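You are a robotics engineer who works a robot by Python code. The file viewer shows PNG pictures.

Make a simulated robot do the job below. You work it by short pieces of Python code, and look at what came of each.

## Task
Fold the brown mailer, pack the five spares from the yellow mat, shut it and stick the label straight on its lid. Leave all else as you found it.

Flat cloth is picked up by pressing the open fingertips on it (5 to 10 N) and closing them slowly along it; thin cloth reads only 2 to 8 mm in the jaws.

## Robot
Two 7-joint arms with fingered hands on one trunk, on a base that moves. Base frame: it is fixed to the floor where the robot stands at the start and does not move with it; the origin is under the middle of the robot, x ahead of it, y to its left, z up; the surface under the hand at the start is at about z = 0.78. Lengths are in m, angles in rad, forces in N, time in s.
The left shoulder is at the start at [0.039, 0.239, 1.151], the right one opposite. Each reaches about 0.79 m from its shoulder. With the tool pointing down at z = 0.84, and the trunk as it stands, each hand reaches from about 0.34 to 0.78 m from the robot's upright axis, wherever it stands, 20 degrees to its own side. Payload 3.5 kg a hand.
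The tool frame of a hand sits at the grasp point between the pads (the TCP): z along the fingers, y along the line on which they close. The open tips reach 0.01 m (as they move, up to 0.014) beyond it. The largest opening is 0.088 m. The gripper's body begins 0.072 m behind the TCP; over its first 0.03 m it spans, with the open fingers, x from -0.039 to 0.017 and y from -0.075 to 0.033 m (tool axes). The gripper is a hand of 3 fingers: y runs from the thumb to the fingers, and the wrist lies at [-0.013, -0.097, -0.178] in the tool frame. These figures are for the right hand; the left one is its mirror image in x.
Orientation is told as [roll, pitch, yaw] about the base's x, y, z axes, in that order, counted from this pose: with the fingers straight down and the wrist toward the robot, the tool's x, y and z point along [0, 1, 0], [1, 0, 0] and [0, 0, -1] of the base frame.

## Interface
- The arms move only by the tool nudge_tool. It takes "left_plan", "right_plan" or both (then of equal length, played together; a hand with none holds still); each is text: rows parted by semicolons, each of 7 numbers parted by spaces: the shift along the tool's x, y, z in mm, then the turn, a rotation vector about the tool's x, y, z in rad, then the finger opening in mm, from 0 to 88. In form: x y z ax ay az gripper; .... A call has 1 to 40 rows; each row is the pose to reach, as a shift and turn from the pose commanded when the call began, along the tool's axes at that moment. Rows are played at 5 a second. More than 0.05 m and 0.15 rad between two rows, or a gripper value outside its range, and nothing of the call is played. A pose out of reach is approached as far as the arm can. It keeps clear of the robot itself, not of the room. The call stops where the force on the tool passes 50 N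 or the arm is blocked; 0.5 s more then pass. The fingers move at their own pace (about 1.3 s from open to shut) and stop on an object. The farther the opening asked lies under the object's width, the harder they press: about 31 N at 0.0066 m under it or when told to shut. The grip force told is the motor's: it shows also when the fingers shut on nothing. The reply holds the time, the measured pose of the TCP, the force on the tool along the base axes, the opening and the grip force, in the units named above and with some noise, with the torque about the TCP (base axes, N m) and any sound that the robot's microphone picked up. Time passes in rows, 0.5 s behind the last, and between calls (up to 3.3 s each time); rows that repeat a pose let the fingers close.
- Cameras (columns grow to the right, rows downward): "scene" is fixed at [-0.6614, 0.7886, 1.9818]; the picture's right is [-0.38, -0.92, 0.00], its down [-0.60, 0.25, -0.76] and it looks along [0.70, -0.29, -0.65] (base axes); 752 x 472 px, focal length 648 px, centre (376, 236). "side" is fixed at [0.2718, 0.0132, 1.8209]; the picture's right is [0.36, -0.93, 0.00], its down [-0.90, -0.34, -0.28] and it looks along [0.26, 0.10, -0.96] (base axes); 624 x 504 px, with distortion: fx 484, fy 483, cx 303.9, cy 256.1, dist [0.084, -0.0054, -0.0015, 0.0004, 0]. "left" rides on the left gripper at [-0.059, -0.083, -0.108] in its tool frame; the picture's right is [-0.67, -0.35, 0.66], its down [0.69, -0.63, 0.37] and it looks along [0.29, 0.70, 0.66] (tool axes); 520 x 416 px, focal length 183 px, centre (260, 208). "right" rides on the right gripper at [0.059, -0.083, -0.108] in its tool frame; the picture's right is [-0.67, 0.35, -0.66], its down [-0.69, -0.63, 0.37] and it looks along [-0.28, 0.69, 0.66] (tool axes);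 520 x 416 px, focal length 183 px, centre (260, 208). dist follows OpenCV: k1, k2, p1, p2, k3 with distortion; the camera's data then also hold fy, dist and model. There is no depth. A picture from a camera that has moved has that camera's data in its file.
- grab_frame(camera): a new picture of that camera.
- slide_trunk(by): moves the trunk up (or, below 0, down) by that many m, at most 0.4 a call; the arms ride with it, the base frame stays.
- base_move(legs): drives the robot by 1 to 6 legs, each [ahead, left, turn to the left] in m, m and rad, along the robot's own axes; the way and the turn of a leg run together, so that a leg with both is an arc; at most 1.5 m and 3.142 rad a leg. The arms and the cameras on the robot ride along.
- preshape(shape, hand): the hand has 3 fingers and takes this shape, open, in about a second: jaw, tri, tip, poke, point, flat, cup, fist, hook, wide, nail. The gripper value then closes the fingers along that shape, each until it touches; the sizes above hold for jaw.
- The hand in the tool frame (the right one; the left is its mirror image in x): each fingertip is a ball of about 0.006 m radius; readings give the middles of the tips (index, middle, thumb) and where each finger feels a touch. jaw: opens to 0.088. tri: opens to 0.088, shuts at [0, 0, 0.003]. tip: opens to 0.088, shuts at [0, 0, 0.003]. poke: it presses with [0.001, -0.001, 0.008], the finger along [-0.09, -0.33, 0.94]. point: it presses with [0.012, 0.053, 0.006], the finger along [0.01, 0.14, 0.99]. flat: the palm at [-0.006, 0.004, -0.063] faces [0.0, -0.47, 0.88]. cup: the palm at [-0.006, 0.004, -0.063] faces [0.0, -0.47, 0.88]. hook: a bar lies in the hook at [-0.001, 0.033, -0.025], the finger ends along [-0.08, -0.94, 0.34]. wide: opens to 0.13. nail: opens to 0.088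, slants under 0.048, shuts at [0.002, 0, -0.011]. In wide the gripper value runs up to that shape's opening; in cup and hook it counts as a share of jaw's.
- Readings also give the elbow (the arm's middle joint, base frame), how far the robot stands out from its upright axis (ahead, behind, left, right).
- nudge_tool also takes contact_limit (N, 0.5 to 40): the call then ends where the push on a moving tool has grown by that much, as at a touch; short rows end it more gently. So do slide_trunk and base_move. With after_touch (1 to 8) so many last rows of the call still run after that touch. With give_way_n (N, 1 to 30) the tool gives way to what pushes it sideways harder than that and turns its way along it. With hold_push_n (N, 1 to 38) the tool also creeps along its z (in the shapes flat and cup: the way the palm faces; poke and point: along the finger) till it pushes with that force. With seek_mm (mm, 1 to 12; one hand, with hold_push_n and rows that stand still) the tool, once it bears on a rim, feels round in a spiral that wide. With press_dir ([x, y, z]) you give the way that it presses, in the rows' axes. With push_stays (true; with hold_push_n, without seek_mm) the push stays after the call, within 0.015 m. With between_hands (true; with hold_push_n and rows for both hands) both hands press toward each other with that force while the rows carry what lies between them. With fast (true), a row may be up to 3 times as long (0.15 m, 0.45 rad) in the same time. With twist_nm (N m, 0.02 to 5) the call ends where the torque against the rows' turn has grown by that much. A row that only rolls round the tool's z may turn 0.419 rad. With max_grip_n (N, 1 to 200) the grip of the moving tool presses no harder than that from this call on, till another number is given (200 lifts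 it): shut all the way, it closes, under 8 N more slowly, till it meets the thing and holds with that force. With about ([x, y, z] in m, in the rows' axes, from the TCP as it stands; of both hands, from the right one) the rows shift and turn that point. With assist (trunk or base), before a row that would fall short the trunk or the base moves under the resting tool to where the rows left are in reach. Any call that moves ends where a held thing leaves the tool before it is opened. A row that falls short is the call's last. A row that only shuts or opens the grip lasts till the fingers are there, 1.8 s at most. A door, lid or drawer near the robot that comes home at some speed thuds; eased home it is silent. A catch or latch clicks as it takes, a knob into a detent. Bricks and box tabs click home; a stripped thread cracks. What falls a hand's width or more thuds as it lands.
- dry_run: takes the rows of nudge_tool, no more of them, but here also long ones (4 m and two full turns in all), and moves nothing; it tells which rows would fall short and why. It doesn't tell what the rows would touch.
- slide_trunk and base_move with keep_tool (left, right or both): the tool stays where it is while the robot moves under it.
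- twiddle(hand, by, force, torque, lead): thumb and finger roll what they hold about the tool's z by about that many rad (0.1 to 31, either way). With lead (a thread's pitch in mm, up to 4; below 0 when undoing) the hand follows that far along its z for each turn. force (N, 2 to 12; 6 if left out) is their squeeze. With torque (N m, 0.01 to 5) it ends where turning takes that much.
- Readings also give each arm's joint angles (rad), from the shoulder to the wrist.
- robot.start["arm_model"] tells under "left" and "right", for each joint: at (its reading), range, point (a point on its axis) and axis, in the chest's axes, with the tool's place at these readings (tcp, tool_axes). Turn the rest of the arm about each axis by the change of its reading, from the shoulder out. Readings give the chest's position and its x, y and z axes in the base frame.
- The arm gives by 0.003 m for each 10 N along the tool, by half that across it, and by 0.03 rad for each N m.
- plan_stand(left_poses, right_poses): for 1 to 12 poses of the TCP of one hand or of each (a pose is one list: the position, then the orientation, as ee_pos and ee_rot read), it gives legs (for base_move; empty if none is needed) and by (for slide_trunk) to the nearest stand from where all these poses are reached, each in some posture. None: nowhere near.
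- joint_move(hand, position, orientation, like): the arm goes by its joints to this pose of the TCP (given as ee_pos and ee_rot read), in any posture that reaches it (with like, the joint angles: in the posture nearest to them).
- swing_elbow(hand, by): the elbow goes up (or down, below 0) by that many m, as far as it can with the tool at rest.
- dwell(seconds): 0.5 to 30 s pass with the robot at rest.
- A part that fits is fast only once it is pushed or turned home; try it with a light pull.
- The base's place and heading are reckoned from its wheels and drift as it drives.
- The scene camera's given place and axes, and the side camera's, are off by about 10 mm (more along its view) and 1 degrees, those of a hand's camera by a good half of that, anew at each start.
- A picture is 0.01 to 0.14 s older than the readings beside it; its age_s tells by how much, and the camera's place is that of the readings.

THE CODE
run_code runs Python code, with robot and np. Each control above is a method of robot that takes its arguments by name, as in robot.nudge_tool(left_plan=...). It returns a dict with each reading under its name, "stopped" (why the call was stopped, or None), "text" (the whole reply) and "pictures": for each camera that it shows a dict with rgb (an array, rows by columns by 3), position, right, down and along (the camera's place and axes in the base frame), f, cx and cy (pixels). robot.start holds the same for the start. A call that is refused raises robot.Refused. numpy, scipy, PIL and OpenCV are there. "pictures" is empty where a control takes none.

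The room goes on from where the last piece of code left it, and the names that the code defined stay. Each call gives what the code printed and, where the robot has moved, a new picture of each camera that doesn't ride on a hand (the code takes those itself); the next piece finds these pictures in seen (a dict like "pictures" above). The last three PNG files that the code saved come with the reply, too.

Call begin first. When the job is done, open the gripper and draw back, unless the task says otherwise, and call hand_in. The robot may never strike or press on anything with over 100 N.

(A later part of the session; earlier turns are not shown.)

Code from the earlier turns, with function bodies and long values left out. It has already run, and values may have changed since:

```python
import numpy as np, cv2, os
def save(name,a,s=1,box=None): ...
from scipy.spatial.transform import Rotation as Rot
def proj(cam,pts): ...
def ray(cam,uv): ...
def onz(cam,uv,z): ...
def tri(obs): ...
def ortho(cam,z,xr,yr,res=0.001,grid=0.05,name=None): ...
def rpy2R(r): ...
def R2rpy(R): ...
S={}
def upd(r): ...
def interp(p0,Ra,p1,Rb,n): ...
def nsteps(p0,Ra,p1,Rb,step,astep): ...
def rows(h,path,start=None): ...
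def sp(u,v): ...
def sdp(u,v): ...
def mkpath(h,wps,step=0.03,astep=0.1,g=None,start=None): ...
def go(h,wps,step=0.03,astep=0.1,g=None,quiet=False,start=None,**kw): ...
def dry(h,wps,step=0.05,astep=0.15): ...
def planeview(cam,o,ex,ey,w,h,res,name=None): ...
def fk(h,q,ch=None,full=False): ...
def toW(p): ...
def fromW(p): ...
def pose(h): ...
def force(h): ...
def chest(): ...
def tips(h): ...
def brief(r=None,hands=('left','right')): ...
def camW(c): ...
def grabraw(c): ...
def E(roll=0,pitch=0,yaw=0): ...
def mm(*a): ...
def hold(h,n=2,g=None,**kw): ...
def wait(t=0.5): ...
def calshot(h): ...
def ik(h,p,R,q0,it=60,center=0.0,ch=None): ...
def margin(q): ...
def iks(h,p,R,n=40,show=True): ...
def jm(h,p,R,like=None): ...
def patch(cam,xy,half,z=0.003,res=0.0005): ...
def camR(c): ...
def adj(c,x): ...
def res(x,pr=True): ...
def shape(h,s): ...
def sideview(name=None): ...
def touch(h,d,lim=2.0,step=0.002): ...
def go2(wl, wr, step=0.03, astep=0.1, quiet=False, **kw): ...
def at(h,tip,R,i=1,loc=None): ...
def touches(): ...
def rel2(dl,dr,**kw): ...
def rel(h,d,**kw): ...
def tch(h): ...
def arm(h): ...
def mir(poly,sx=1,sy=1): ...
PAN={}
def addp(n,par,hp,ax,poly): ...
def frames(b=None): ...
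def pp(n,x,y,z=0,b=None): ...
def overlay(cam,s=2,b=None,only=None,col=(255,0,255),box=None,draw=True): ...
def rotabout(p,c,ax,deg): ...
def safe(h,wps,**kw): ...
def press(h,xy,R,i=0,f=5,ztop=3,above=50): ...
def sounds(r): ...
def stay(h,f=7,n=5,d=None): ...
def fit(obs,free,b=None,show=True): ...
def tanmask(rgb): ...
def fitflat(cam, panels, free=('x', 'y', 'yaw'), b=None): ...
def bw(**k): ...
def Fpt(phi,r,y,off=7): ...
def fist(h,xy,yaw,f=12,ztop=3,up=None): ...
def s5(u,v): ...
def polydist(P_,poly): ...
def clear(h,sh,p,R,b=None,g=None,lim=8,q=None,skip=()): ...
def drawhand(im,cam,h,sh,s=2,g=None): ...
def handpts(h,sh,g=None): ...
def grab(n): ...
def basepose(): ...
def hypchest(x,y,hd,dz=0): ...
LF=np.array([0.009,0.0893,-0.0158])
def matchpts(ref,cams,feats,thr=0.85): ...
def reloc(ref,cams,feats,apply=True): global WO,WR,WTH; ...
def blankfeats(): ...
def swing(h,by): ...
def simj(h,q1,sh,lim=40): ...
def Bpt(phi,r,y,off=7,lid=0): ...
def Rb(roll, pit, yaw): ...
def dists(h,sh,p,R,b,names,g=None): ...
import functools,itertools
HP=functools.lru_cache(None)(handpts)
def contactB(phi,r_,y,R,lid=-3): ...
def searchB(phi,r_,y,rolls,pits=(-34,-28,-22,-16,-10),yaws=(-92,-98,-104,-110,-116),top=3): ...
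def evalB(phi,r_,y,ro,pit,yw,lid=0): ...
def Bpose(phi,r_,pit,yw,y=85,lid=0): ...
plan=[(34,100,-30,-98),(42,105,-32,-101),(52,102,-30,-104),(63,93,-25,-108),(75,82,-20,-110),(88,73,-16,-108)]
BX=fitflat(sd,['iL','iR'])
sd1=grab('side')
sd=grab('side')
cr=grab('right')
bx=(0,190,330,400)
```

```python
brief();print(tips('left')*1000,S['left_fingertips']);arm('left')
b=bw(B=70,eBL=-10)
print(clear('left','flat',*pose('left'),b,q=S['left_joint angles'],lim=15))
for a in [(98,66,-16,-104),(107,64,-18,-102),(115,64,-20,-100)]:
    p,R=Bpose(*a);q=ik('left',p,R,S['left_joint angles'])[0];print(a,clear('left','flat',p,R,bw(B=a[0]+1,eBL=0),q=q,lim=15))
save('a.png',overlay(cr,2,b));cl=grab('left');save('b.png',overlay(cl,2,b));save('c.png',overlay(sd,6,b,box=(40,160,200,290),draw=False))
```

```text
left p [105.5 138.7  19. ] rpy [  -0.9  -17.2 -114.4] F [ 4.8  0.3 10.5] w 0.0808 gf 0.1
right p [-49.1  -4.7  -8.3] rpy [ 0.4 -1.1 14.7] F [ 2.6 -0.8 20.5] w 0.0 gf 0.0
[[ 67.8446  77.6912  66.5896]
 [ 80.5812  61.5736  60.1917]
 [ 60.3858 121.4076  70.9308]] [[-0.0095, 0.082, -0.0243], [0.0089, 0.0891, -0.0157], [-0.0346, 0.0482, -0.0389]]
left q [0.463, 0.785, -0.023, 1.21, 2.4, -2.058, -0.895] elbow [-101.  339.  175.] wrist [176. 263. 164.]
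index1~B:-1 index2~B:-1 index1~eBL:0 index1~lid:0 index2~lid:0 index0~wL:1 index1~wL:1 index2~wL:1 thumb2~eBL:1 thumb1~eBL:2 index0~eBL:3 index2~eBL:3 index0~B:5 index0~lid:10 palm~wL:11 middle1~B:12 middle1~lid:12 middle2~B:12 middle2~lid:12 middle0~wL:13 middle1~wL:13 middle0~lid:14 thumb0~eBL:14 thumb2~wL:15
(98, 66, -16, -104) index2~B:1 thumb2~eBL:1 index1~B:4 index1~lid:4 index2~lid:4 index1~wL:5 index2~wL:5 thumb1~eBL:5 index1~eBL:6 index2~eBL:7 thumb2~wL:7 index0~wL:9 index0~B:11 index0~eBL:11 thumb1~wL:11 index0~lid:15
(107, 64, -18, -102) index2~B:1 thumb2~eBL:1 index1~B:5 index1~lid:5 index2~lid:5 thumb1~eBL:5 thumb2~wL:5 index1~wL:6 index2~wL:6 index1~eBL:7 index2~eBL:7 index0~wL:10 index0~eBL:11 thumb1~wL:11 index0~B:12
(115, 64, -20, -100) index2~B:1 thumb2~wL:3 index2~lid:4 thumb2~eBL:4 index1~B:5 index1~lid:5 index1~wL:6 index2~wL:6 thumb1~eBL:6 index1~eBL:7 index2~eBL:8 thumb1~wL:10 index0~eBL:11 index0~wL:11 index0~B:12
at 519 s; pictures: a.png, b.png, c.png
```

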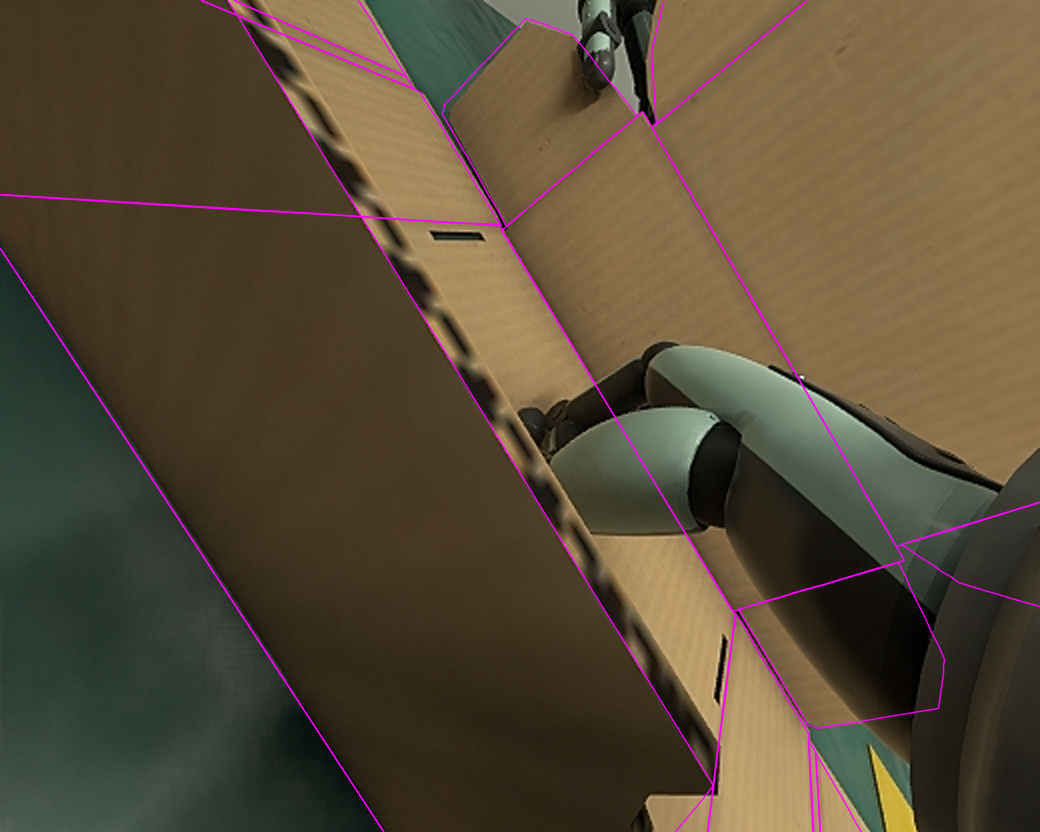

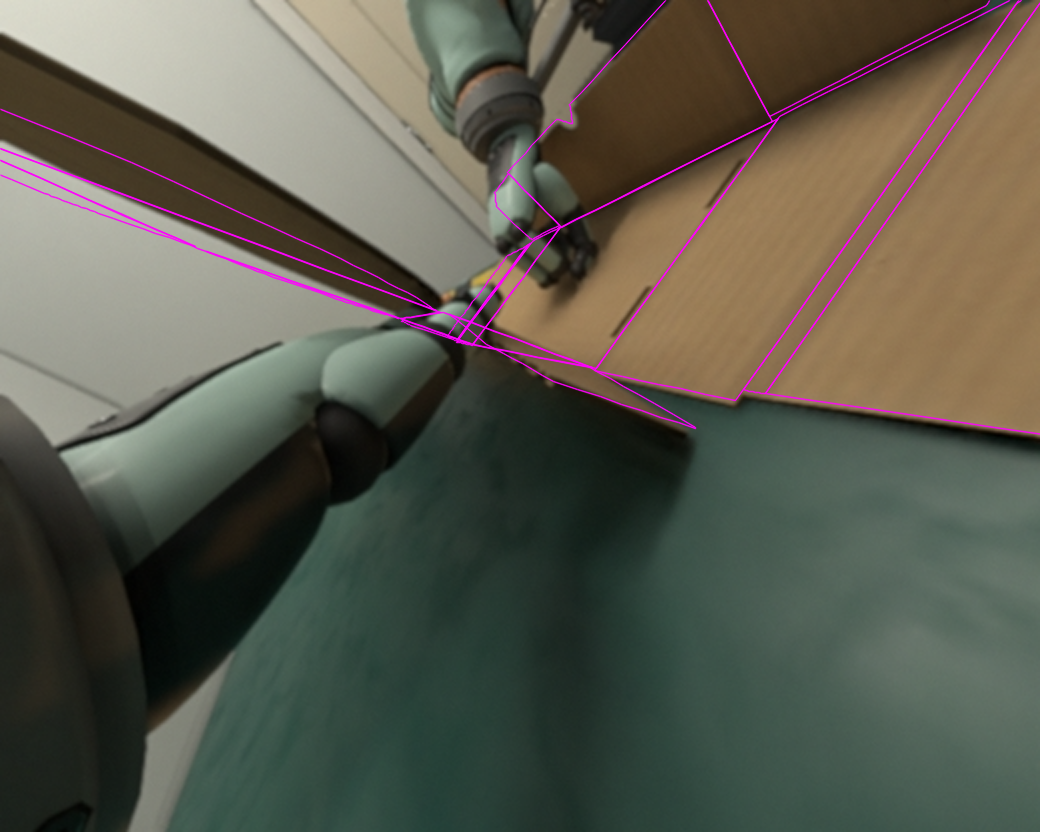

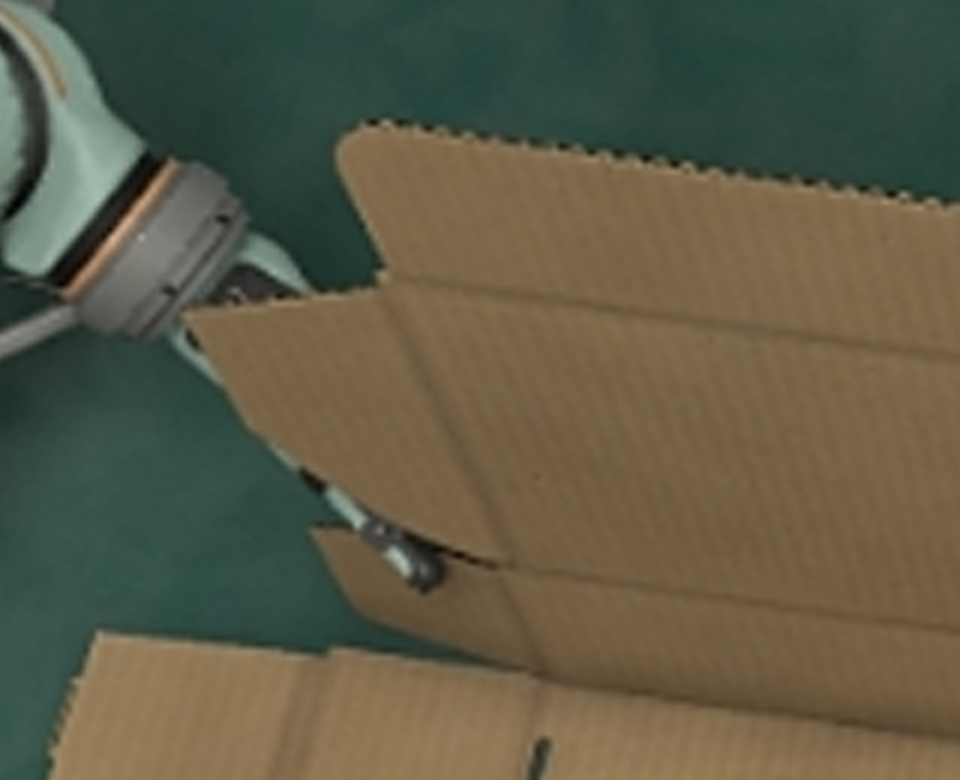

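```python
p=pose('left')[0]
r=go('left',[(p+mm(0,0,9),None)],step=0.002);touches()
r=go('left',[(p+mm(10,30,14),None),(p+mm(30,90,26),None),(p+mm(40,150,30),None)],step=0.004);touches();wait(1.5)
sd=grab('side');cr=grab('right')
save('a.png',overlay(cr,2,bw(B=82)));save('b.png',overlay(sd,3,bw(B=82),box=(0,150,330,400)))
```

```text
left p [103.3 138.7  24.1] rpy [  -0.1  -16.5 -114.7] F [ 0.7 -1.2  1.6] w 0.0 gf 0.0
['left_touch: [[-0.0138, 0.0865, -0.0192], -, [-0.0284, 0.037, -0.0386]]', 'right_touch: [-, -, [0.0129, 0.0135, -0.0109]]']
left p [146.6 288.2  48.2] rpy [  -0.4  -16.6 -114.4] F [ 0.4  0.5 -0.1] w 0.0 gf 0.1
['right_touch: [-, -, [0.013, 0.0137, -0.0111]]']
at 532 s; pictures: scene, side, a.png, b.png
```

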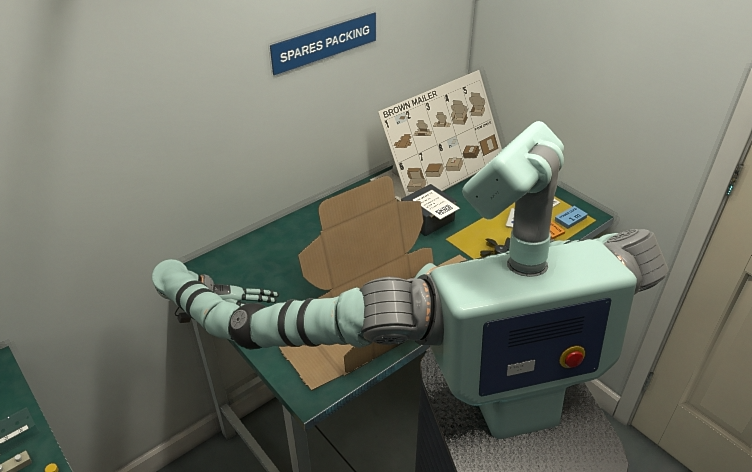

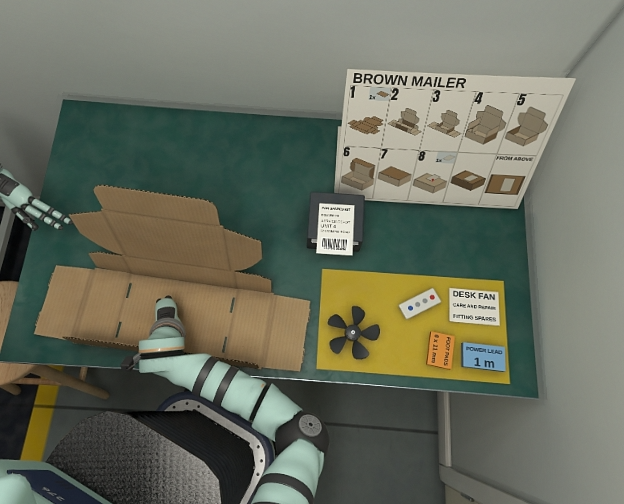

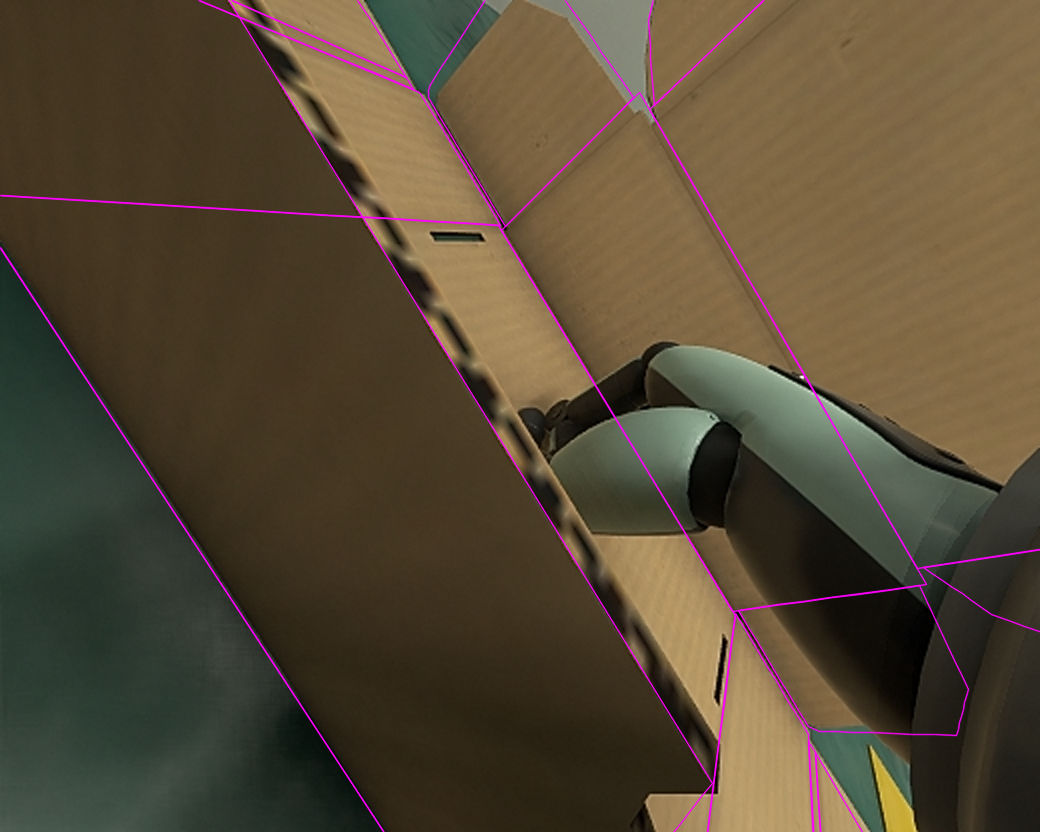

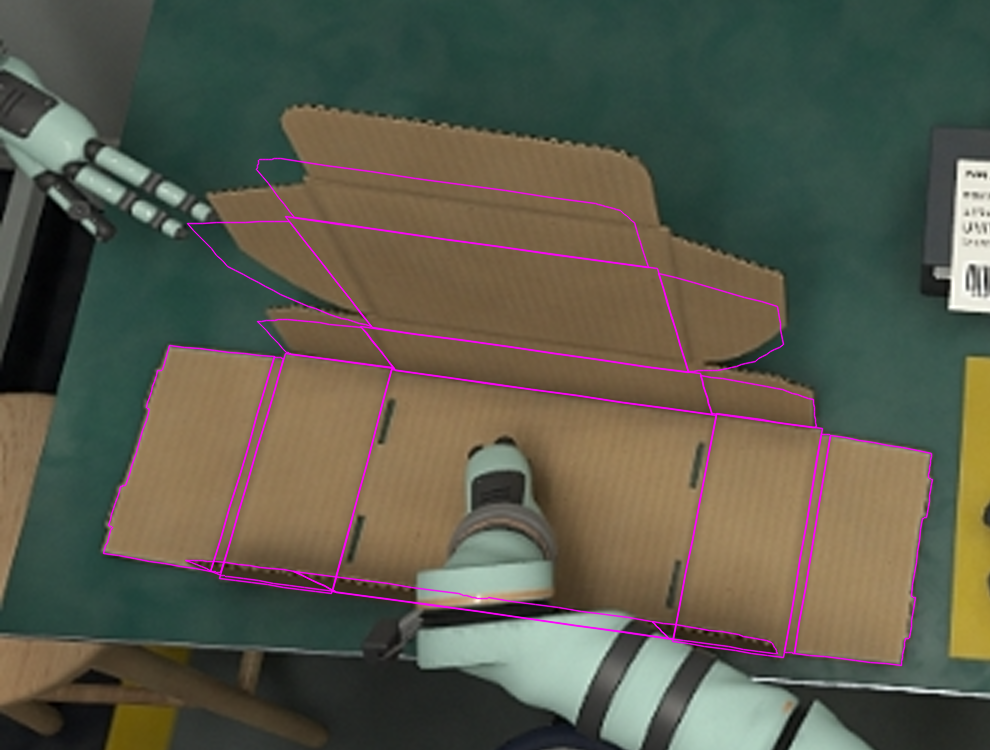

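```python
def s3(u,v,bx): return (bx[0]+(u+0.5)/3-0.5,bx[1]+(v+0.5)/3-0.5)
BX=fit([(cr,'B',(160.5,117),(643/2,110/2)),(sd,'lid',(319.5,-110),s3(668,228,(0,150))),(sd,'lid',(319.5,110),s3(303,178,(0,150))),(sd,'eBR',(142,-196),s3(811,388,(0,150)))],['B','lid'],bw(B=73))
for a in [(73,58,-18,-118),(88,58,-15,-116),(100,58,-15,-114),(112,58,-15,-112),(123,58,-15,-112)]:
    p,R=Bpose(*a,y=80);q,e,_=ik('left',p,R,[0.5,0.8,0,1.2,2.4,-2,-0.9],center=0.2);print(a,np.round(q,2),round(e,3),clear('left','flat',p,R,bw(B=a[0],eBL=3),q=q,lim=10))
p0=pose('right')[0]
for dx,pit in [(-10,0),(-15,0),(-10,-5),(-15,-5)]:
    p=p0+mm(dx,0,0);R=E(0,pit,15);print(dx,pit,clear('right','fist',p,R,bw(B=124,lid=3),q=S['right_joint angles'][:],lim=14,skip=('base',)).replace('~table','~T'))
```

```text
{'B': 72.4, 'lid': 4.3} res [-0.2 -0.4 -0.3  0.1 -0.5 -0.4  1.4 -0.5]
(73, 58, -18, -118) [ 0.58  0.78 -0.14  1.04  2.48 -2.15 -1.01] 0.0 thumb2~eBL:-6 index2~B:0 index1~B:2 thumb1~eBL:2 index1~eBL:4 index0~eBL:6 index0~B:7 index1~lid:7 index2~eBL:7 index1~wL:9 index2~lid:9 index0~wL:10
(88, 58, -15, -116) [ 0.48  0.85 -0.15  1.24  2.44 -2.02 -0.96] 0.0 thumb2~eBL:-6 index2~B:0 index1~B:3 thumb1~eBL:4 index1~eBL:7 index1~lid:8 index2~eBL:8 index2~lid:8 index1~wL:9 index0~B:10 index0~eBL:10 index2~wL:10
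(100, 58, -15, -114) [ 0.41  0.87 -0.13  1.36  2.42 -1.95 -0.94] 0.0 thumb2~eBL:-5 index2~B:0 index1~B:5 thumb1~eBL:6 index1~lid:8 index2~lid:8 index1~eBL:9 index2~eBL:9 index1~wL:10 index2~wL:10
(112, 58, -15, -112) [ 0.33  0.88 -0.09  1.46  2.4  -1.89 -0.91] 0.0 thumb2~eBL:-4 index2~B:0 index1~B:6 index1~lid:8 index2~lid:8 thumb1~eBL:9 thumb2~wL:9 index1~eBL:10 index1~wL:10 index2~wL:10
(123, 58, -15, -112) [ 0.28  0.89 -0.09  1.51  2.38 -1.86 -0.92] 0.0 index2~B:0 thumb2~eBL:0 index1~B:7 index2~lid:7 thumb2~wL:7 index1~lid:9
-10 0 wrist~tuck:-8 wrist~lid:-7 forearm~lid:0 forearm~tuck:0 thumb2~T:1 thumb1~T:5 middle0~T:7 middle1~T:7 palm~lid:9 index0~T:10 index1~T:10 middle0~lid:10 middle0~B:11 middle2~T:12 palm~B:12 ring~F:13 ring~lid:14
-15 0 wrist~tuck:-4 wrist~lid:-3 forearm~lid:0 forearm~tuck:0 thumb2~T:1 thumb1~T:5 middle0~T:7 middle1~T:7 index0~T:10 index1~T:10 ring~F:11 middle2~T:12 palm~F:12 palm~lid:13 middle0~lid:14
-10 -5 forearm~lid:0 forearm~tuck:0 thumb2~T:2 ring~F:4 thumb1~T:5 palm~F:6 middle0~T:9 middle1~T:9 wrist~tuck:9 wrist~lid:10 index0~T:12 index1~T:12 middle2~T:12 middle0~lid:13 palm~lid:13
-15 -5 forearm~lid:0 forearm~tuck:0 thumb2~T:2 palm~F:3 ring~F:3 thumb1~T:5 middle0~T:9 middle1~T:9 index0~T:12 index1~T:12 middle2~T:12 wrist~tuck:13 thumb0~F:14 wrist~lid:14
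at 532 s; pictures: none, as the robot has not moved
```

```python
p0=pose('right')[0];R=E(0,-3,15)
safe('right',[(p0+mm(0,0,12),None),(p0+mm(-14,0,14),R)],step=0.005,quiet=True);wait(0.5)
touch('right',mm(0,0,-16),3,0.001);stay('right',16,n=8,d=(0,0,-1));brief(hands=['right'])
print(clear('right','fist',*pose('right'),bw(B=124),q=S['right_joint angles'],lim=14,skip=('base',)))
def Bpose2(phi,r_,ro,pit,yw,y=80,lid=3):
    # yaw applied last, roll about the finger line
    R=Rot.from_euler('z',BX['yaw']+yw+90,degrees=True).as_matrix()@Rot.from_euler('y',-ro,degrees=True).as_matrix()@E(0,pit,-90)
    return (contactB(phi,r_,y,R,lid)[0],R)
for ro,pit,yw in [(-40,-20,-105),(-60,-20,-105),(-60,-10,-100),(-45,-10,-105)]:
  for phi in (70,95,123):
    p,R=Bpose2(phi,56,ro,pit,yw);q,e,_=ik('left',p,R,[0.5,0.8,0,1.2,2.4,-2,-0.3],center=0.2);print((ro,pit,yw),phi,np.round(q,2),round(e,3),clear('left','flat',p,R,bw(B=phi,eBL=3),q=q,lim=9))
```

```text
right p [-64.1  -4.5  -8.2] rpy [-0.3 -2.5 15.1] F [-3.6 -1.3 17.6] w 0.0 gf 0.1
thumb2~table:1 wrist~tuck:1 wrist~lid:2 thumb1~table:5 palm~F:7 ring~F:7 middle0~table:8 middle1~table:8 index0~table:11 index1~table:11 middle2~table:12 forearm~tuck:14
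(-40, -20, -105) 70 [ 0.68  0.77 -0.28  0.76  2.82 -2.45 -0.28] 0.0 index2~B:0 thumb2~eBL:0 thumb2~wL:1 index1~B:4 thumb1~wL:5 index1~lid:6 index2~lid:6 thumb1~eBL:7 index1~wL:8 index1~eBL:9 index2~wL:9 thumb2~B:9
(-40, -20, -105) 95 [ 0.54  0.85 -0.3   1.04  2.83 -2.29 -0.27] 0.0 thumb2~wL:-2 index2~B:0 index2~lid:5 index1~B:7 index1~lid:8 thumb2~eBL:8
(-40, -20, -105) 123 [ 0.41  0.88 -0.27  1.23  2.78 -2.17 -0.3 ] 0.0 index2~B:0 middle2~B:2 index2~lid:3 thumb2~wL:8 index1~B:9
(-60, -20, -105) 70 [ 1.26  0.93 -1.59  0.45  2.86 -2.86  0.22] 0.518 thumb2~wL:-5 index2~B:0 index2~lid:5 index1~B:6 thumb1~wL:6 index1~lid:7
(-60, -20, -105) 95 [ 0.68  0.88 -0.56  0.83  2.86 -2.54  0.07] 0.141 index2~B:0 index2~lid:3 middle2~B:4 thumb2~wL:6 index1~B:9 index1~lid:9
(-60, -20, -105) 123 [ 0.53  0.89 -0.46  1.04  2.86 -2.39  0.03] 0.09 middle2~B:0 index2~B:4 index2~lid:6
(-60, -10, -100) 70 [ 1.47  0.88 -1.96  0.47  2.86 -2.86  0.24] 0.595 thumb2~wL:-4 index2~B:0 index2~lid:4 thumb1~wL:6 index1~B:7 index1~lid:7
(-60, -10, -100) 95 [ 0.75  0.91 -0.67  0.84  2.86 -2.53  0.08] 0.137 index2~B:0 index2~lid:2 middle2~B:4 thumb2~wL:9
(-60, -10, -100) 123 [ 0.6   0.94 -0.57  1.06  2.86 -2.38  0.04] 0.087 middle2~B:0 index2~B:5 index2~lid:6
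(-45, -10, -105) 70 [ 0.84  0.79 -0.52  0.64  2.86 -2.58 -0.18] 0.029 thumb2~wL:-7 index2~B:0 thumb1~wL:2 index1~B:5 index1~lid:5 index2~lid:5 index1~wL:9
(-45, -10, -105) 95 [ 0.7   0.91 -0.54  0.97  2.86 -2.37 -0.18] 0.026 index2~B:0 index2~lid:4 thumb2~wL:4 middle2~B:7 index1~B:9 index1~lid:9
(-45, -10, -105) 123 [ 0.57  0.96 -0.52  1.18  2.86 -2.22 -0.22] 0.0 middle2~B:0 index2~B:1 index2~lid:3
at 538 s; pictures: scene, side
```

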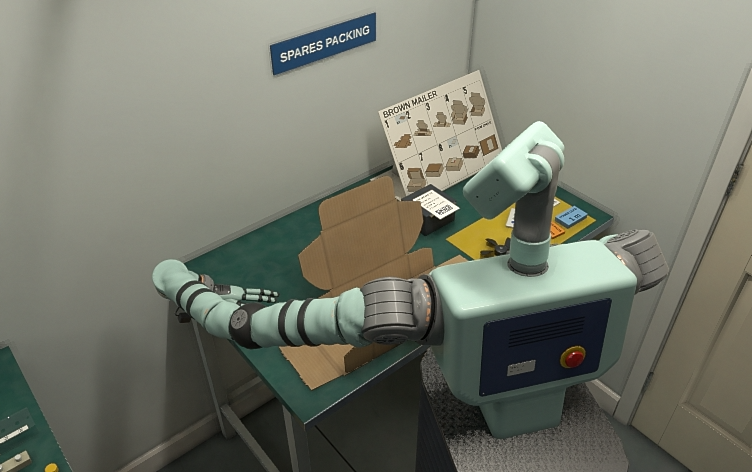

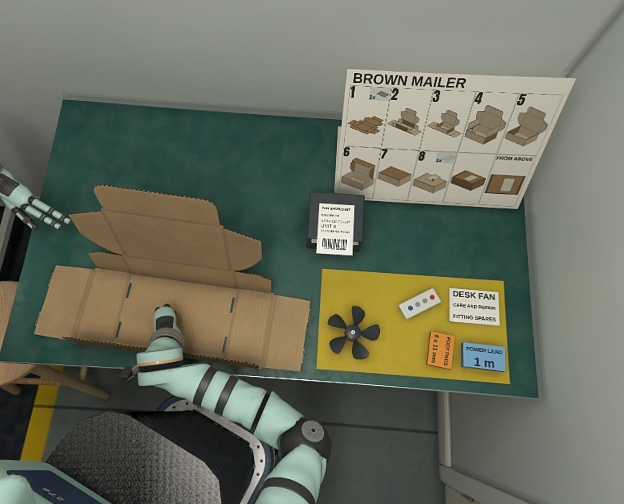

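```python
plan=[(68,50,-15,-110),(80,52,-15,-110),(95,54,-15,-108),(110,56,-15,-106),(122,56,-15,-104)]
for a in plan:
    p,R=Bpose(*a,y=42,lid=3);q,e,_=ik('left',p,R,[0.5,0.8,0,1.2,2.4,-2,-0.9],center=0.2);print(a,np.round(q,2),round(e,3),clear('left','flat',p,R,bw(B=a[0],eBL=3),q=q,lim=12))
p,R=Bpose(*plan[0],y=42,lid=3);pre=[(p+mm(30,150,10),R),(p+mm(18,60,0),R),(p+mm(8,0,0),R)]
for w in pre: print(clear('left','flat',*w,bw(eBL=0),lim=12))
print(dry('left',pre+[Bpose(*a,y=42,lid=3) for a in plan]))
```

```text
(68, 50, -15, -110) [ 0.54  0.69 -0.07  1.13  2.24 -1.97 -0.96] 0.0 thumb2~B:0 thumb1~B:4 thumb1~eBL:4 thumb2~eBL:4 thumb0~eBL:12
(80, 52, -15, -110) [ 0.51  0.73 -0.09  1.22  2.27 -1.94 -0.92] 0.0 thumb2~B:0 thumb2~eBL:5 thumb1~B:6 thumb1~eBL:6 thumb2~lid:9 thumb1~lid:10 thumb1~wL:11 thumb2~wL:11
(95, 54, -15, -108) [ 0.43  0.77 -0.09  1.37  2.27 -1.87 -0.86] 0.0 thumb2~B:0 thumb2~lid:6 thumb2~eBL:7 thumb2~wL:7 thumb1~B:8 thumb1~eBL:8 thumb1~lid:9 thumb1~wL:9
(110, 56, -15, -106) [ 0.34  0.8  -0.07  1.51  2.25 -1.78 -0.82] 0.0 thumb2~B:0 thumb2~lid:0 thumb2~wL:5 thumb2~eBL:8 thumb1~B:9 thumb1~wL:9 index2~B:10 thumb1~eBL:10 thumb1~lid:10
(122, 56, -15, -104) [ 0.26  0.81 -0.06  1.62  2.21 -1.71 -0.8 ] 0.0 thumb2~lid:0 thumb2~B:1 thumb2~wL:5 index2~B:8 thumb1~B:10 thumb1~lid:10 thumb1~wL:10 thumb2~eBL:10 thumb1~eBL:12


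thumb2~B:11
every row is in reach
left fingertips at the last pose, as now bent (base frame): [[0.387, 0.392, 0.846], [0.405, 0.383, 0.843], [0.364, 0.431, 0.854]]
at 538 s; pictures: scene, side
```

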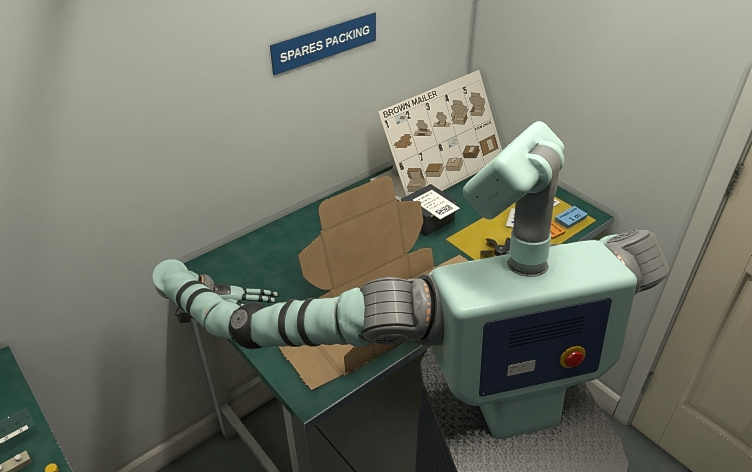

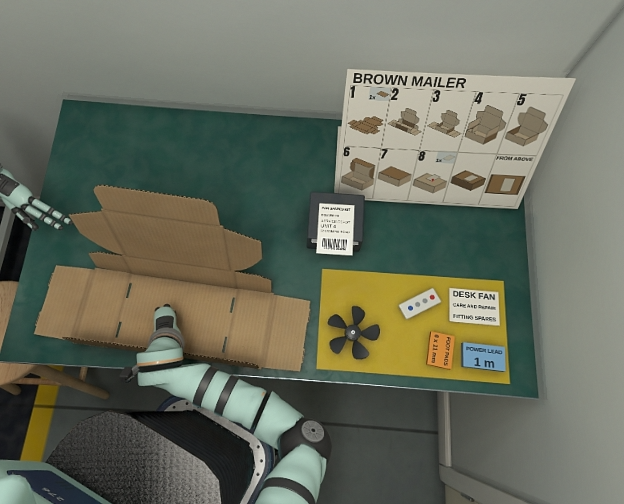

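```python
plan=[(68,50,-15,-110),(80,50,-15,-110),(95,48,-15,-108),(110,44,-16,-106),(121,42,-17,-104)]
def BP(a): return Bpose(*a,y=42,lid=3)
safe('left',pre,step=0.01,quiet=True)
for a in plan:
    r=go('left',[BP(a)],step=0.004,astep=0.02,quiet=True)
    print(a[0],np.round(tips('left')[2]*1000,1),np.round(force('left'),1),np.round(force('right'),1),np.round(pose('right')[0][2]*1000,1),tch('left'))
    if r['stopped'] or np.linalg.norm(force('left'))>10: break
wait(5);print(np.round(force('left'),1));sd1=grab('side')
go('left',[BP(a) for a in plan[-2::-1]],step=0.003,astep=0.02,quiet=True);wait(1.5);touches()
sd=grab('side');cr=grab('right')
bx=(0,170,330,400)
save('a.png',overlay(sd1,3,bw(B=121),box=bx));save('b.png',overlay(sd,3,bw(B=85),box=bx))
```

```text
68 [66.4 81.3 46.9] [ 0.3 -0.9  0.4] [ 1.4 -0.7 17.1] -9.3 None
80 [58.  79.6 55.9] [0.9 0.  0.3] [ 0.2 -0.2 16.5] -9.2 [None, None, [-0.041, 0.0522, -0.041]]
95 [42.6 79.2 65.3] [ 1.2 -0.7 -0.6] [ 0.9 -0.8 16.1] -9.7 [None, None, [-0.0408, 0.0531, -0.0402]]
110 [26.  78.4 65.9] [ 1.6 -0.  -0.4] [ 1.1  0.2 16.5] -9.6 [None, None, [-0.039, 0.0487, -0.0324]]
121 [13.3 79.8 62.6] [ 3.5 -1.7  0.3] [ 0.3 -0.4 16.9] -9.1 [None, None, [-0.0382, 0.0494, -0.0329]]
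[ 1.3 -0.5  0.5]
['right_touch: [-, -, [0.0124, 0.0125, -0.0101]]']
at 561 s; pictures: scene, side, a.png, b.png
```

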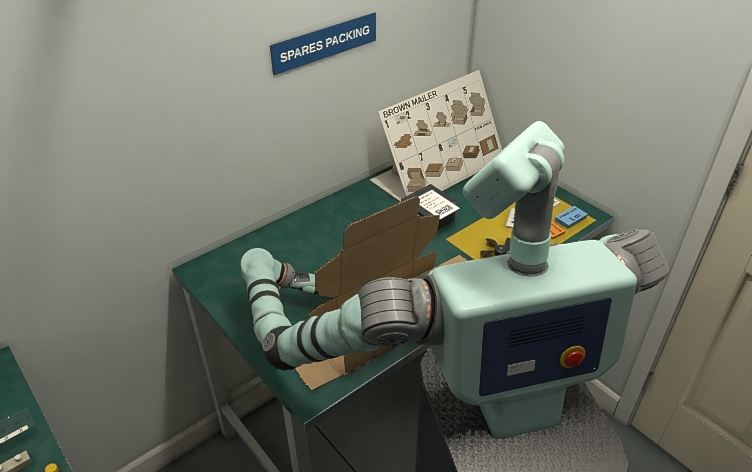

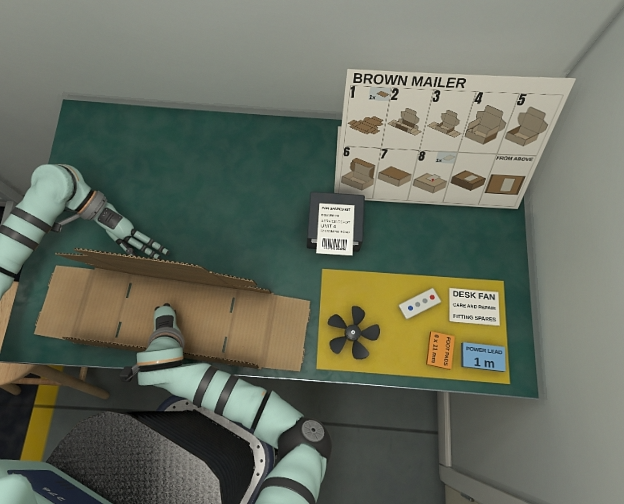

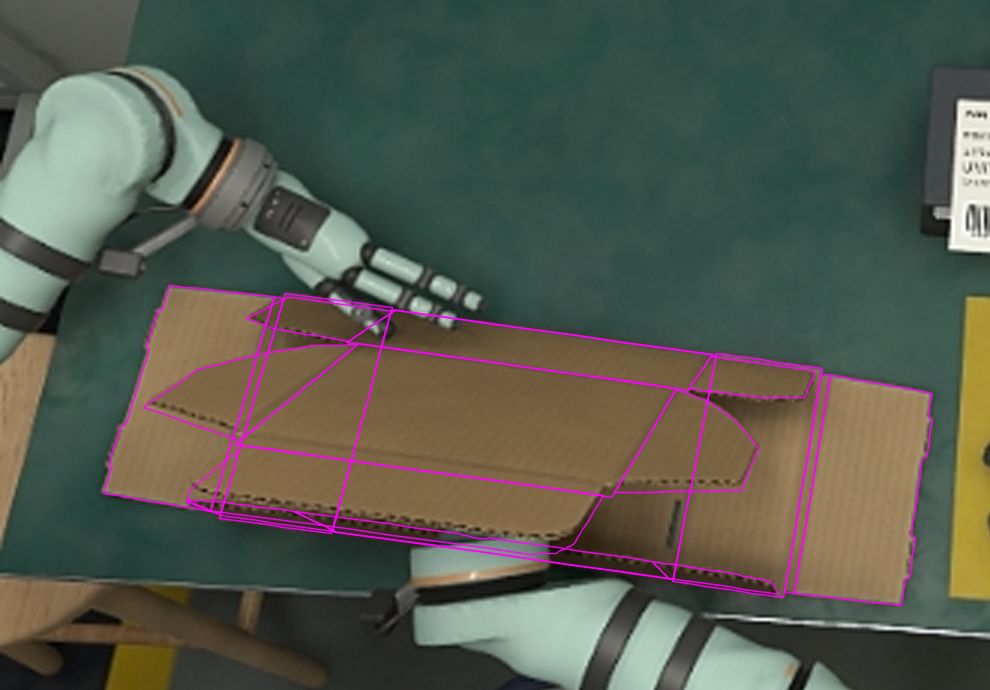

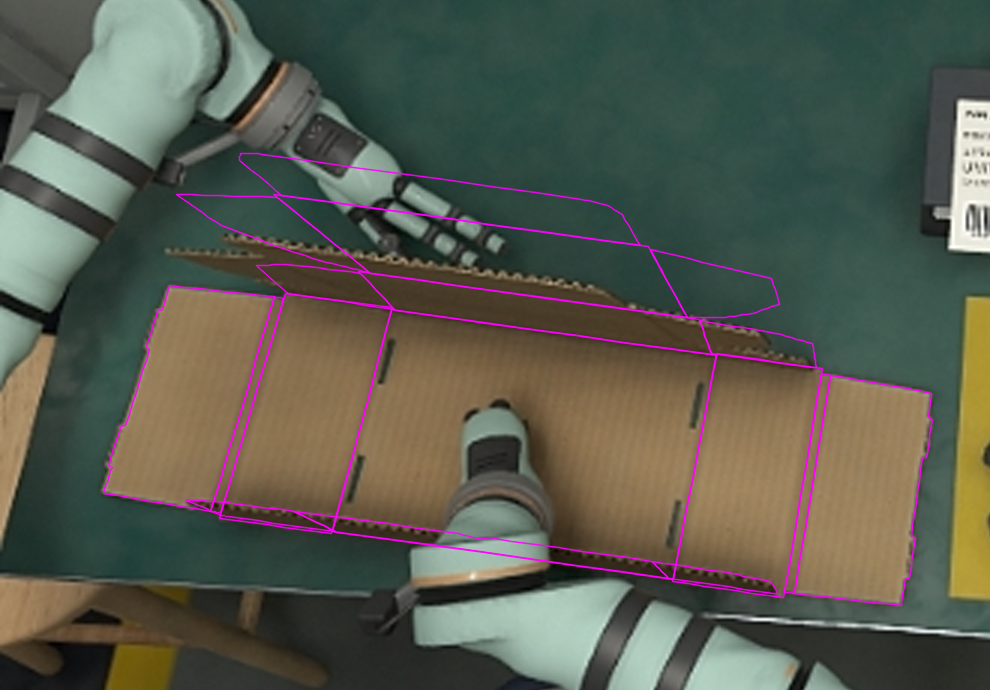

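```python
def fitB(sd,pts,b=None,bx=(0,170)):
    return fit([(sd,n,xy,s3(u,v,bx)) for n,xy,u,v in pts],['B','lid'],b)
BX=fitB(sd,[('wL',(290,180),166,251),('wR',(290,-180),768,337),('eBR',(142,-196),810,360)],bw(B=95))
p,R=pose('left')
safe('left',[(p+mm(18,60,0),R),(p+mm(30,170,20),R)],step=0.012,quiet=True)
R=E(0,-10,-50)
def Binner(phi,r_=112,y=85): return at('left',pp('lid',81.5+r_,y,9,bw(B=phi,lid=2)),R,loc=LF)
w=[at('left',mm(20,260,130),E(0,-10,-85),loc=LF),at('left',mm(-20,180,130),R,loc=LF),Binner(108)]
for a in w+[Binner(65)]: print(clear('left','flat',*a,lim=20))
print(dry('left',w+[Binner(65)]))
```

```text
{'B': 96.1, 'lid': 2.2} res [-2.1 -0.1 -2.3 -0.7 -0.2 -0.1]



palm~wL:-12 index0~wL:-9 index0~lid:-5 middle0~wL:-2 thumb2~lid:3 index1~lid:7 palm~lid:8 thumb1~lid:9 index1~wL:11 thumb1~wL:11 thumb2~wL:11 middle0~lid:13 index2~lid:17 thumb0~wL:19
left hand would fall short: row 10, 11, 12 (row 10: joint 1, 4 at its end (1 is at the shoulder); short by 0.023 m and 0.017 rad; another posture of the arm reaches the last pose; with assist the robot looks for a place from which the rows are in reach)
left fingertips at the last pose, as now bent (base frame): [[0.421, 0.423, 0.891], [0.439, 0.434, 0.887], [0.378, 0.424, 0.903]]
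at 565 s; pictures: scene, side
```

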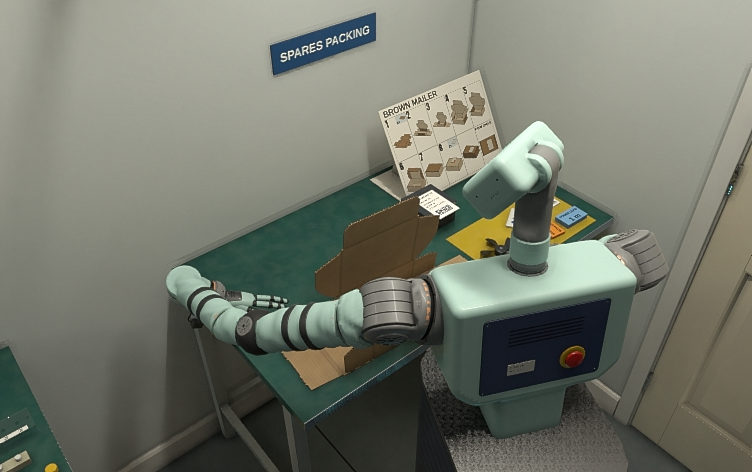

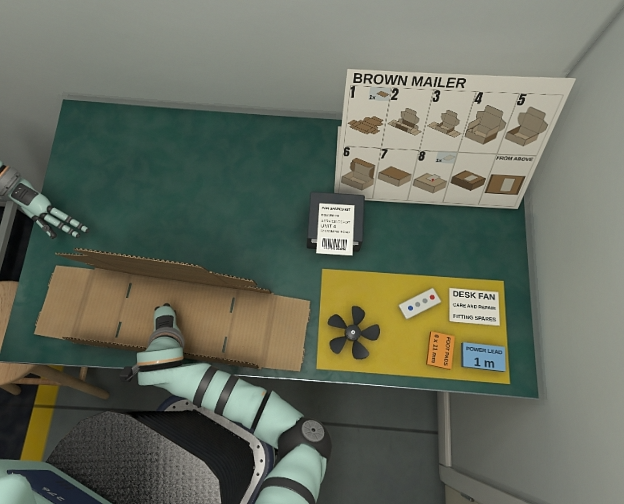

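```python
R=E(0,-15,-68)
def Binner(phi,r_=112,y=88): return at('left',pp('lid',81.5+r_,y,8,bw(B=phi,lid=2)),R,loc=LF)
w=[at('left',mm(40,250,110),E(0,-15,-100),loc=LF),at('left',mm(5,215,110),E(0,-15,-92),loc=LF),at('left',mm(-5,150,110),E(0,-15,-80),loc=LF),Binner(104)]
pth=mkpath('left',w,0.02,0.1)
for a in pth: 
    c_=clear('left','flat',a[0],a[1],lim=8)
    if c_: print(np.round(a[0]*1000),c_)
for a in (96,80,65): print(a,clear('left','flat',*Binner(a),bw(B=a),lim=12))
print(dry('left',w+[Binner(65)]))
```

```text
96 middle2~lid:1 middle1~lid:4 middle1~wL:7 middle2~wL:8 middle0~wL:9 middle0~lid:10
80 middle2~lid:1 middle1~lid:7 middle1~wL:10 middle2~wL:10
65 middle2~lid:1 middle1~lid:9
every row is in reach
left fingertips at the last pose, as now bent (base frame): [[0.419, 0.433, 0.89], [0.44, 0.438, 0.887], [0.377, 0.447, 0.898]]
at 565 s; pictures: scene, side
```

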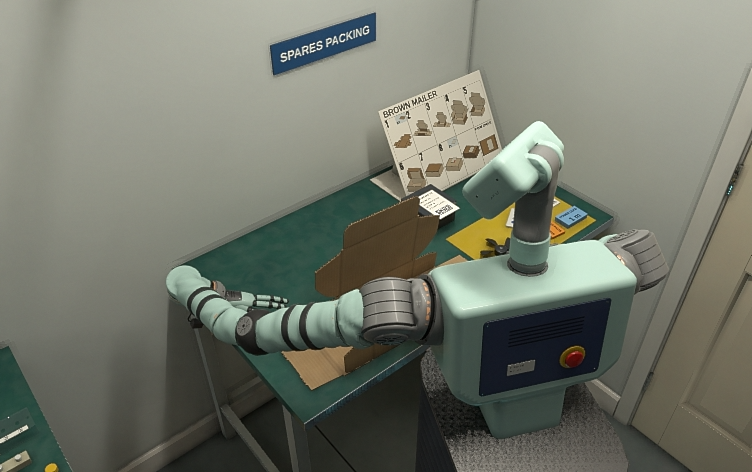

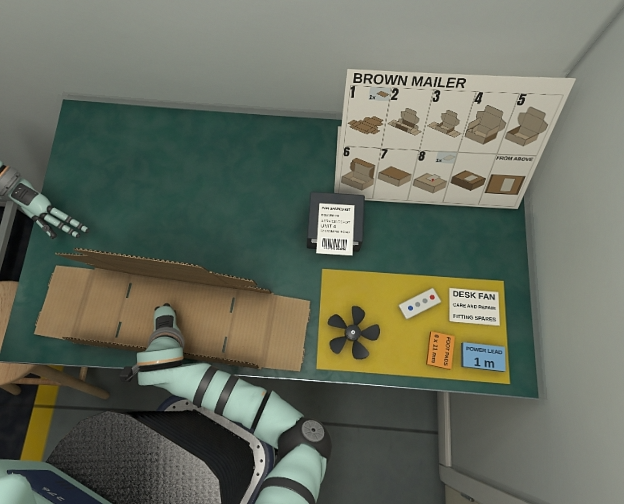

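```python
safe('left',w,step=0.012,quiet=True);wait(0.5)
def pushback(a,t):
    go('left',[Binner(x) for x in (90,a)],step=0.004,quiet=True);wait(t);print(np.round(force('left'),1),tch('left'));s1=grab('side')
    go('left',[Binner(x) for x in (90,103)],step=0.003,quiet=True);wait(1.5);return s1,grab('side')
sd1,sd=pushback(72,1.0)
bx=(0,150,330,350)
save('a.png',np.vstack([overlay(sd1,3,bw(B=72),box=bx),overlay(sd,3,bw(B=88),box=bx)]))
```

```text
[-0.4  0.8  0.8] None
at 582 s; pictures: scene, side, a.png
```

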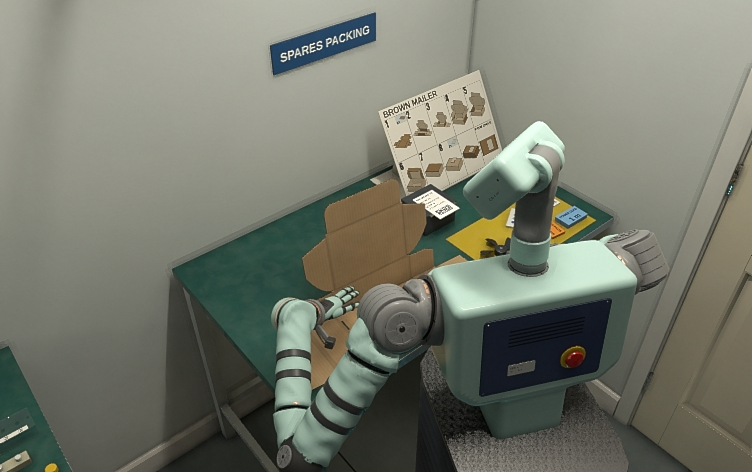

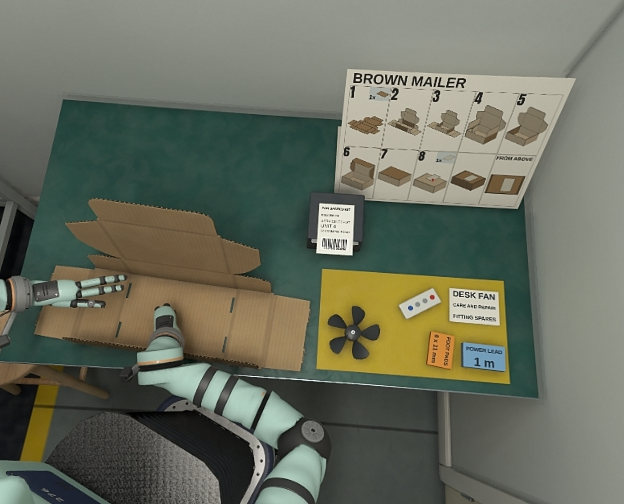

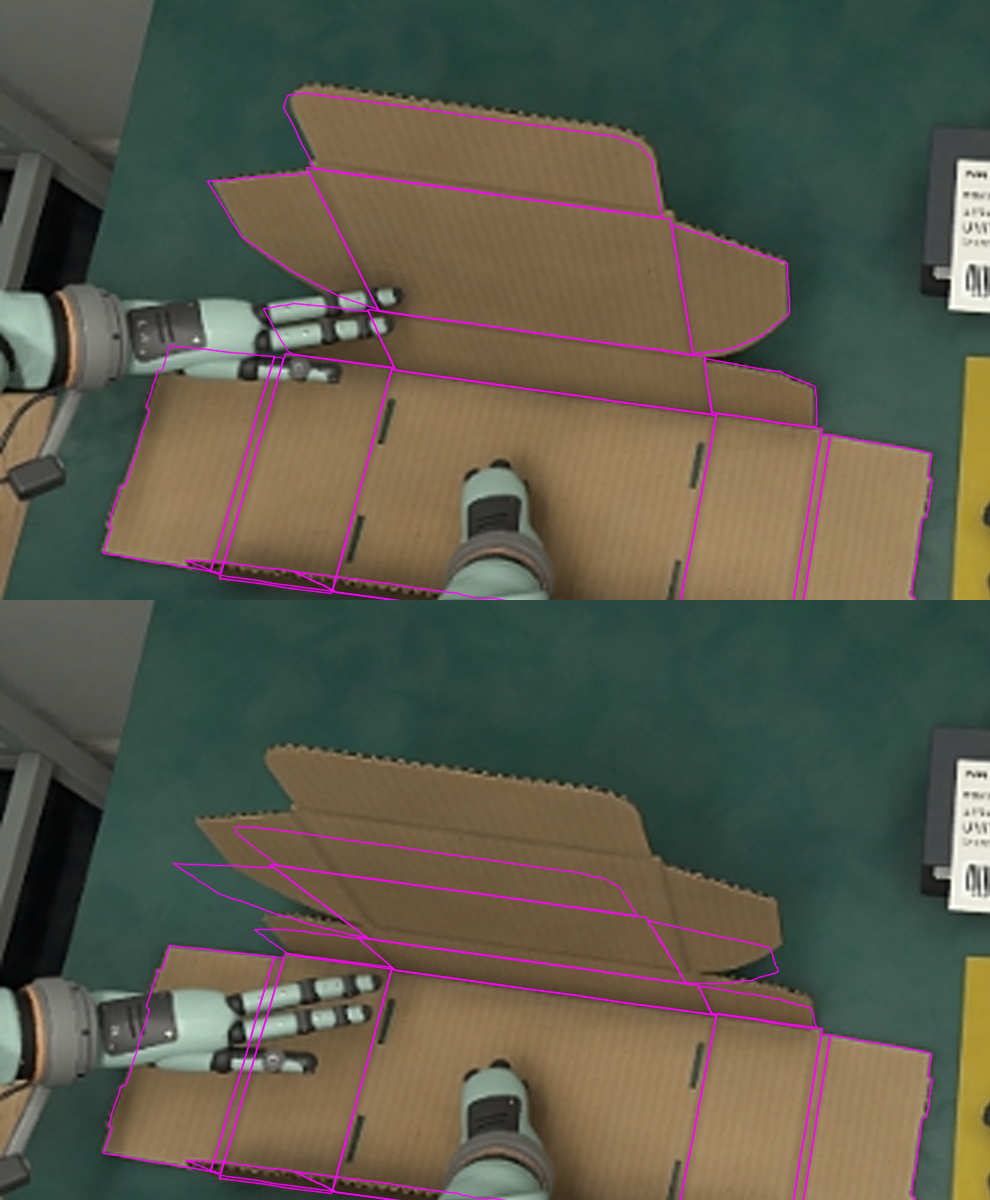

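```python
BX=fitB(sd,[('wL',(290,180),196,817-600),('wR',(290,-180),777,899-600),('eBR',(142,-196),812,998-600)],bw(B=78),bx=(0,150))
TIPL={'flat':np.array([-0.009,0.0893,-0.0158]),'point':np.array([0.011,0.051,0.0]),'poke':np.array([0.002,0,0.002])}
def tiploc(h,sh): return TIPL[sh]*([-1,1,1] if h=='left' else 1)
def contact(h,sh,n,xy,R,b,side=-1,loc=None,g=None,extra=0.0):
    Rn,t=frames(b)[n];pts,rad,lab=HP(h,sh,g);loc=tiploc(h,sh) if loc is None else loc
    p=pp(n,xy[0],xy[1],0,b)-R@loc;L=(p+pts@R.T-t)@Rn;Lf=L.copy();Lf[:,2]=0
    m=(polydist(Lf,PAN[n]['poly'])+0.0015<rad*0.5)&np.array([l[:-1] in('index','middle','thumb') for l in lab])
    top=np.where(m,-side*L[:,2]+rad+0.0015,-1).max()
    return p+side*Rn[:,2]*(top+extra),R
def Ey(roll,pit,yaw): return E(roll,pit,yaw+BX['yaw'])
def check(h,sh,items,lim=8,g=None,q0=None):
    q=np.array(S[h+'_joint angles'] if q0 is None else q0)
    for tag,(p,R),b in items:
        q,e,_=ik(h,p,R,q,center=0.2);print(tag,np.round(q,2),round(e,3),clear(h,sh,p,R,b,g=g,q=q,lim=lim))
def earpose(h,n,a,pit,yw,r_=55,hh=45,b=None,extra=0):
    sx=-1 if n[1]=='F' else 1;sy=1 if n[2]=='L' else -1
    bb=dict(b or BX);bb[n]=a
    return contact(h,'flat',n,(sx*(81.5+hh),sy*(118+r_)),Ey(0,pit,yw),bb,extra=extra),bb
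PB=[(-12,-15,-115),(20,-15,-112),(45,-15,-105),(70,-12,-97),(95,-10,-90),(120,-10,-82)]
check('left','flat',[(a,*earpose('left','eBL',*a,b=bw(B=84))) for a in PB])
PF=[(-12,-10,-62),(20,-10,-66),(45,-10,-72),(70,-10,-80),(95,-10,-88),(120,-10,-96)]
check('left','flat',[(a,*earpose('left','eFL',*a,b=bw(F=91))) for a in PF])
```

```text
{'B': 81.4, 'lid': -1.3} res [-1.8 -0.5  0.6 -0.2  0.3  0.1]
(-12, -15, -115) [ 0.51  0.89 -0.08  0.93  2.53 -2.23 -1.1 ] 0.0 index2~eBL:0 index1~eBL:1
(20, -15, -112) [ 0.27  0.95 -0.01  1.23  2.54 -2.07 -1.07] 0.0 index2~eBL:0 index1~eBL:6 middle2~eBL:7
(45, -15, -105) [ 0.06  0.92  0.11  1.5   2.44 -1.88 -1.  ] 0.0 index2~eBL:0 middle2~eBL:1 index1~eBL:8
(70, -12, -97) [-0.1   0.9   0.17  1.75  2.26 -1.68 -0.89] 0.0 middle2~eBL:0 index2~eBL:5
(95, -10, -90) [-0.18  0.88  0.17  1.92  2.09 -1.5  -0.76] 0.0 middle2~eBL:0
(120, -10, -82) [-0.22  0.86  0.13  2.04  1.9  -1.33 -0.63] 0.0 middle2~eBL:0
(-12, -10, -62) [-0.8   0.18  0.52  2.4   1.82 -1.53 -0.76] 0.0 middle2~eFL:0 middle1~eFL:2
(20, -10, -66) [-0.68  0.31  0.52  2.32  1.86 -1.56 -0.7 ] 0.0 middle2~eFL:0 middle1~eFL:7
(45, -10, -72) [-0.59  0.47  0.46  2.25  1.9  -1.53 -0.69] 0.0 middle2~eFL:0
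(70, -10, -80) [-0.49  0.65  0.35  2.17  1.95 -1.48 -0.72] 0.0 middle2~eFL:0
(95, -10, -88) [-0.38  0.8   0.23  2.11  2.   -1.43 -0.77] 0.0 middle2~eFL:0 index2~eFL:7
(120, -10, -96) [-0.27  0.91  0.09  2.07  2.05 -1.41 -0.81] 0.0 middle2~eFL:0 index2~eFL:1
at 582 s; pictures: none, as the robot has not moved
```

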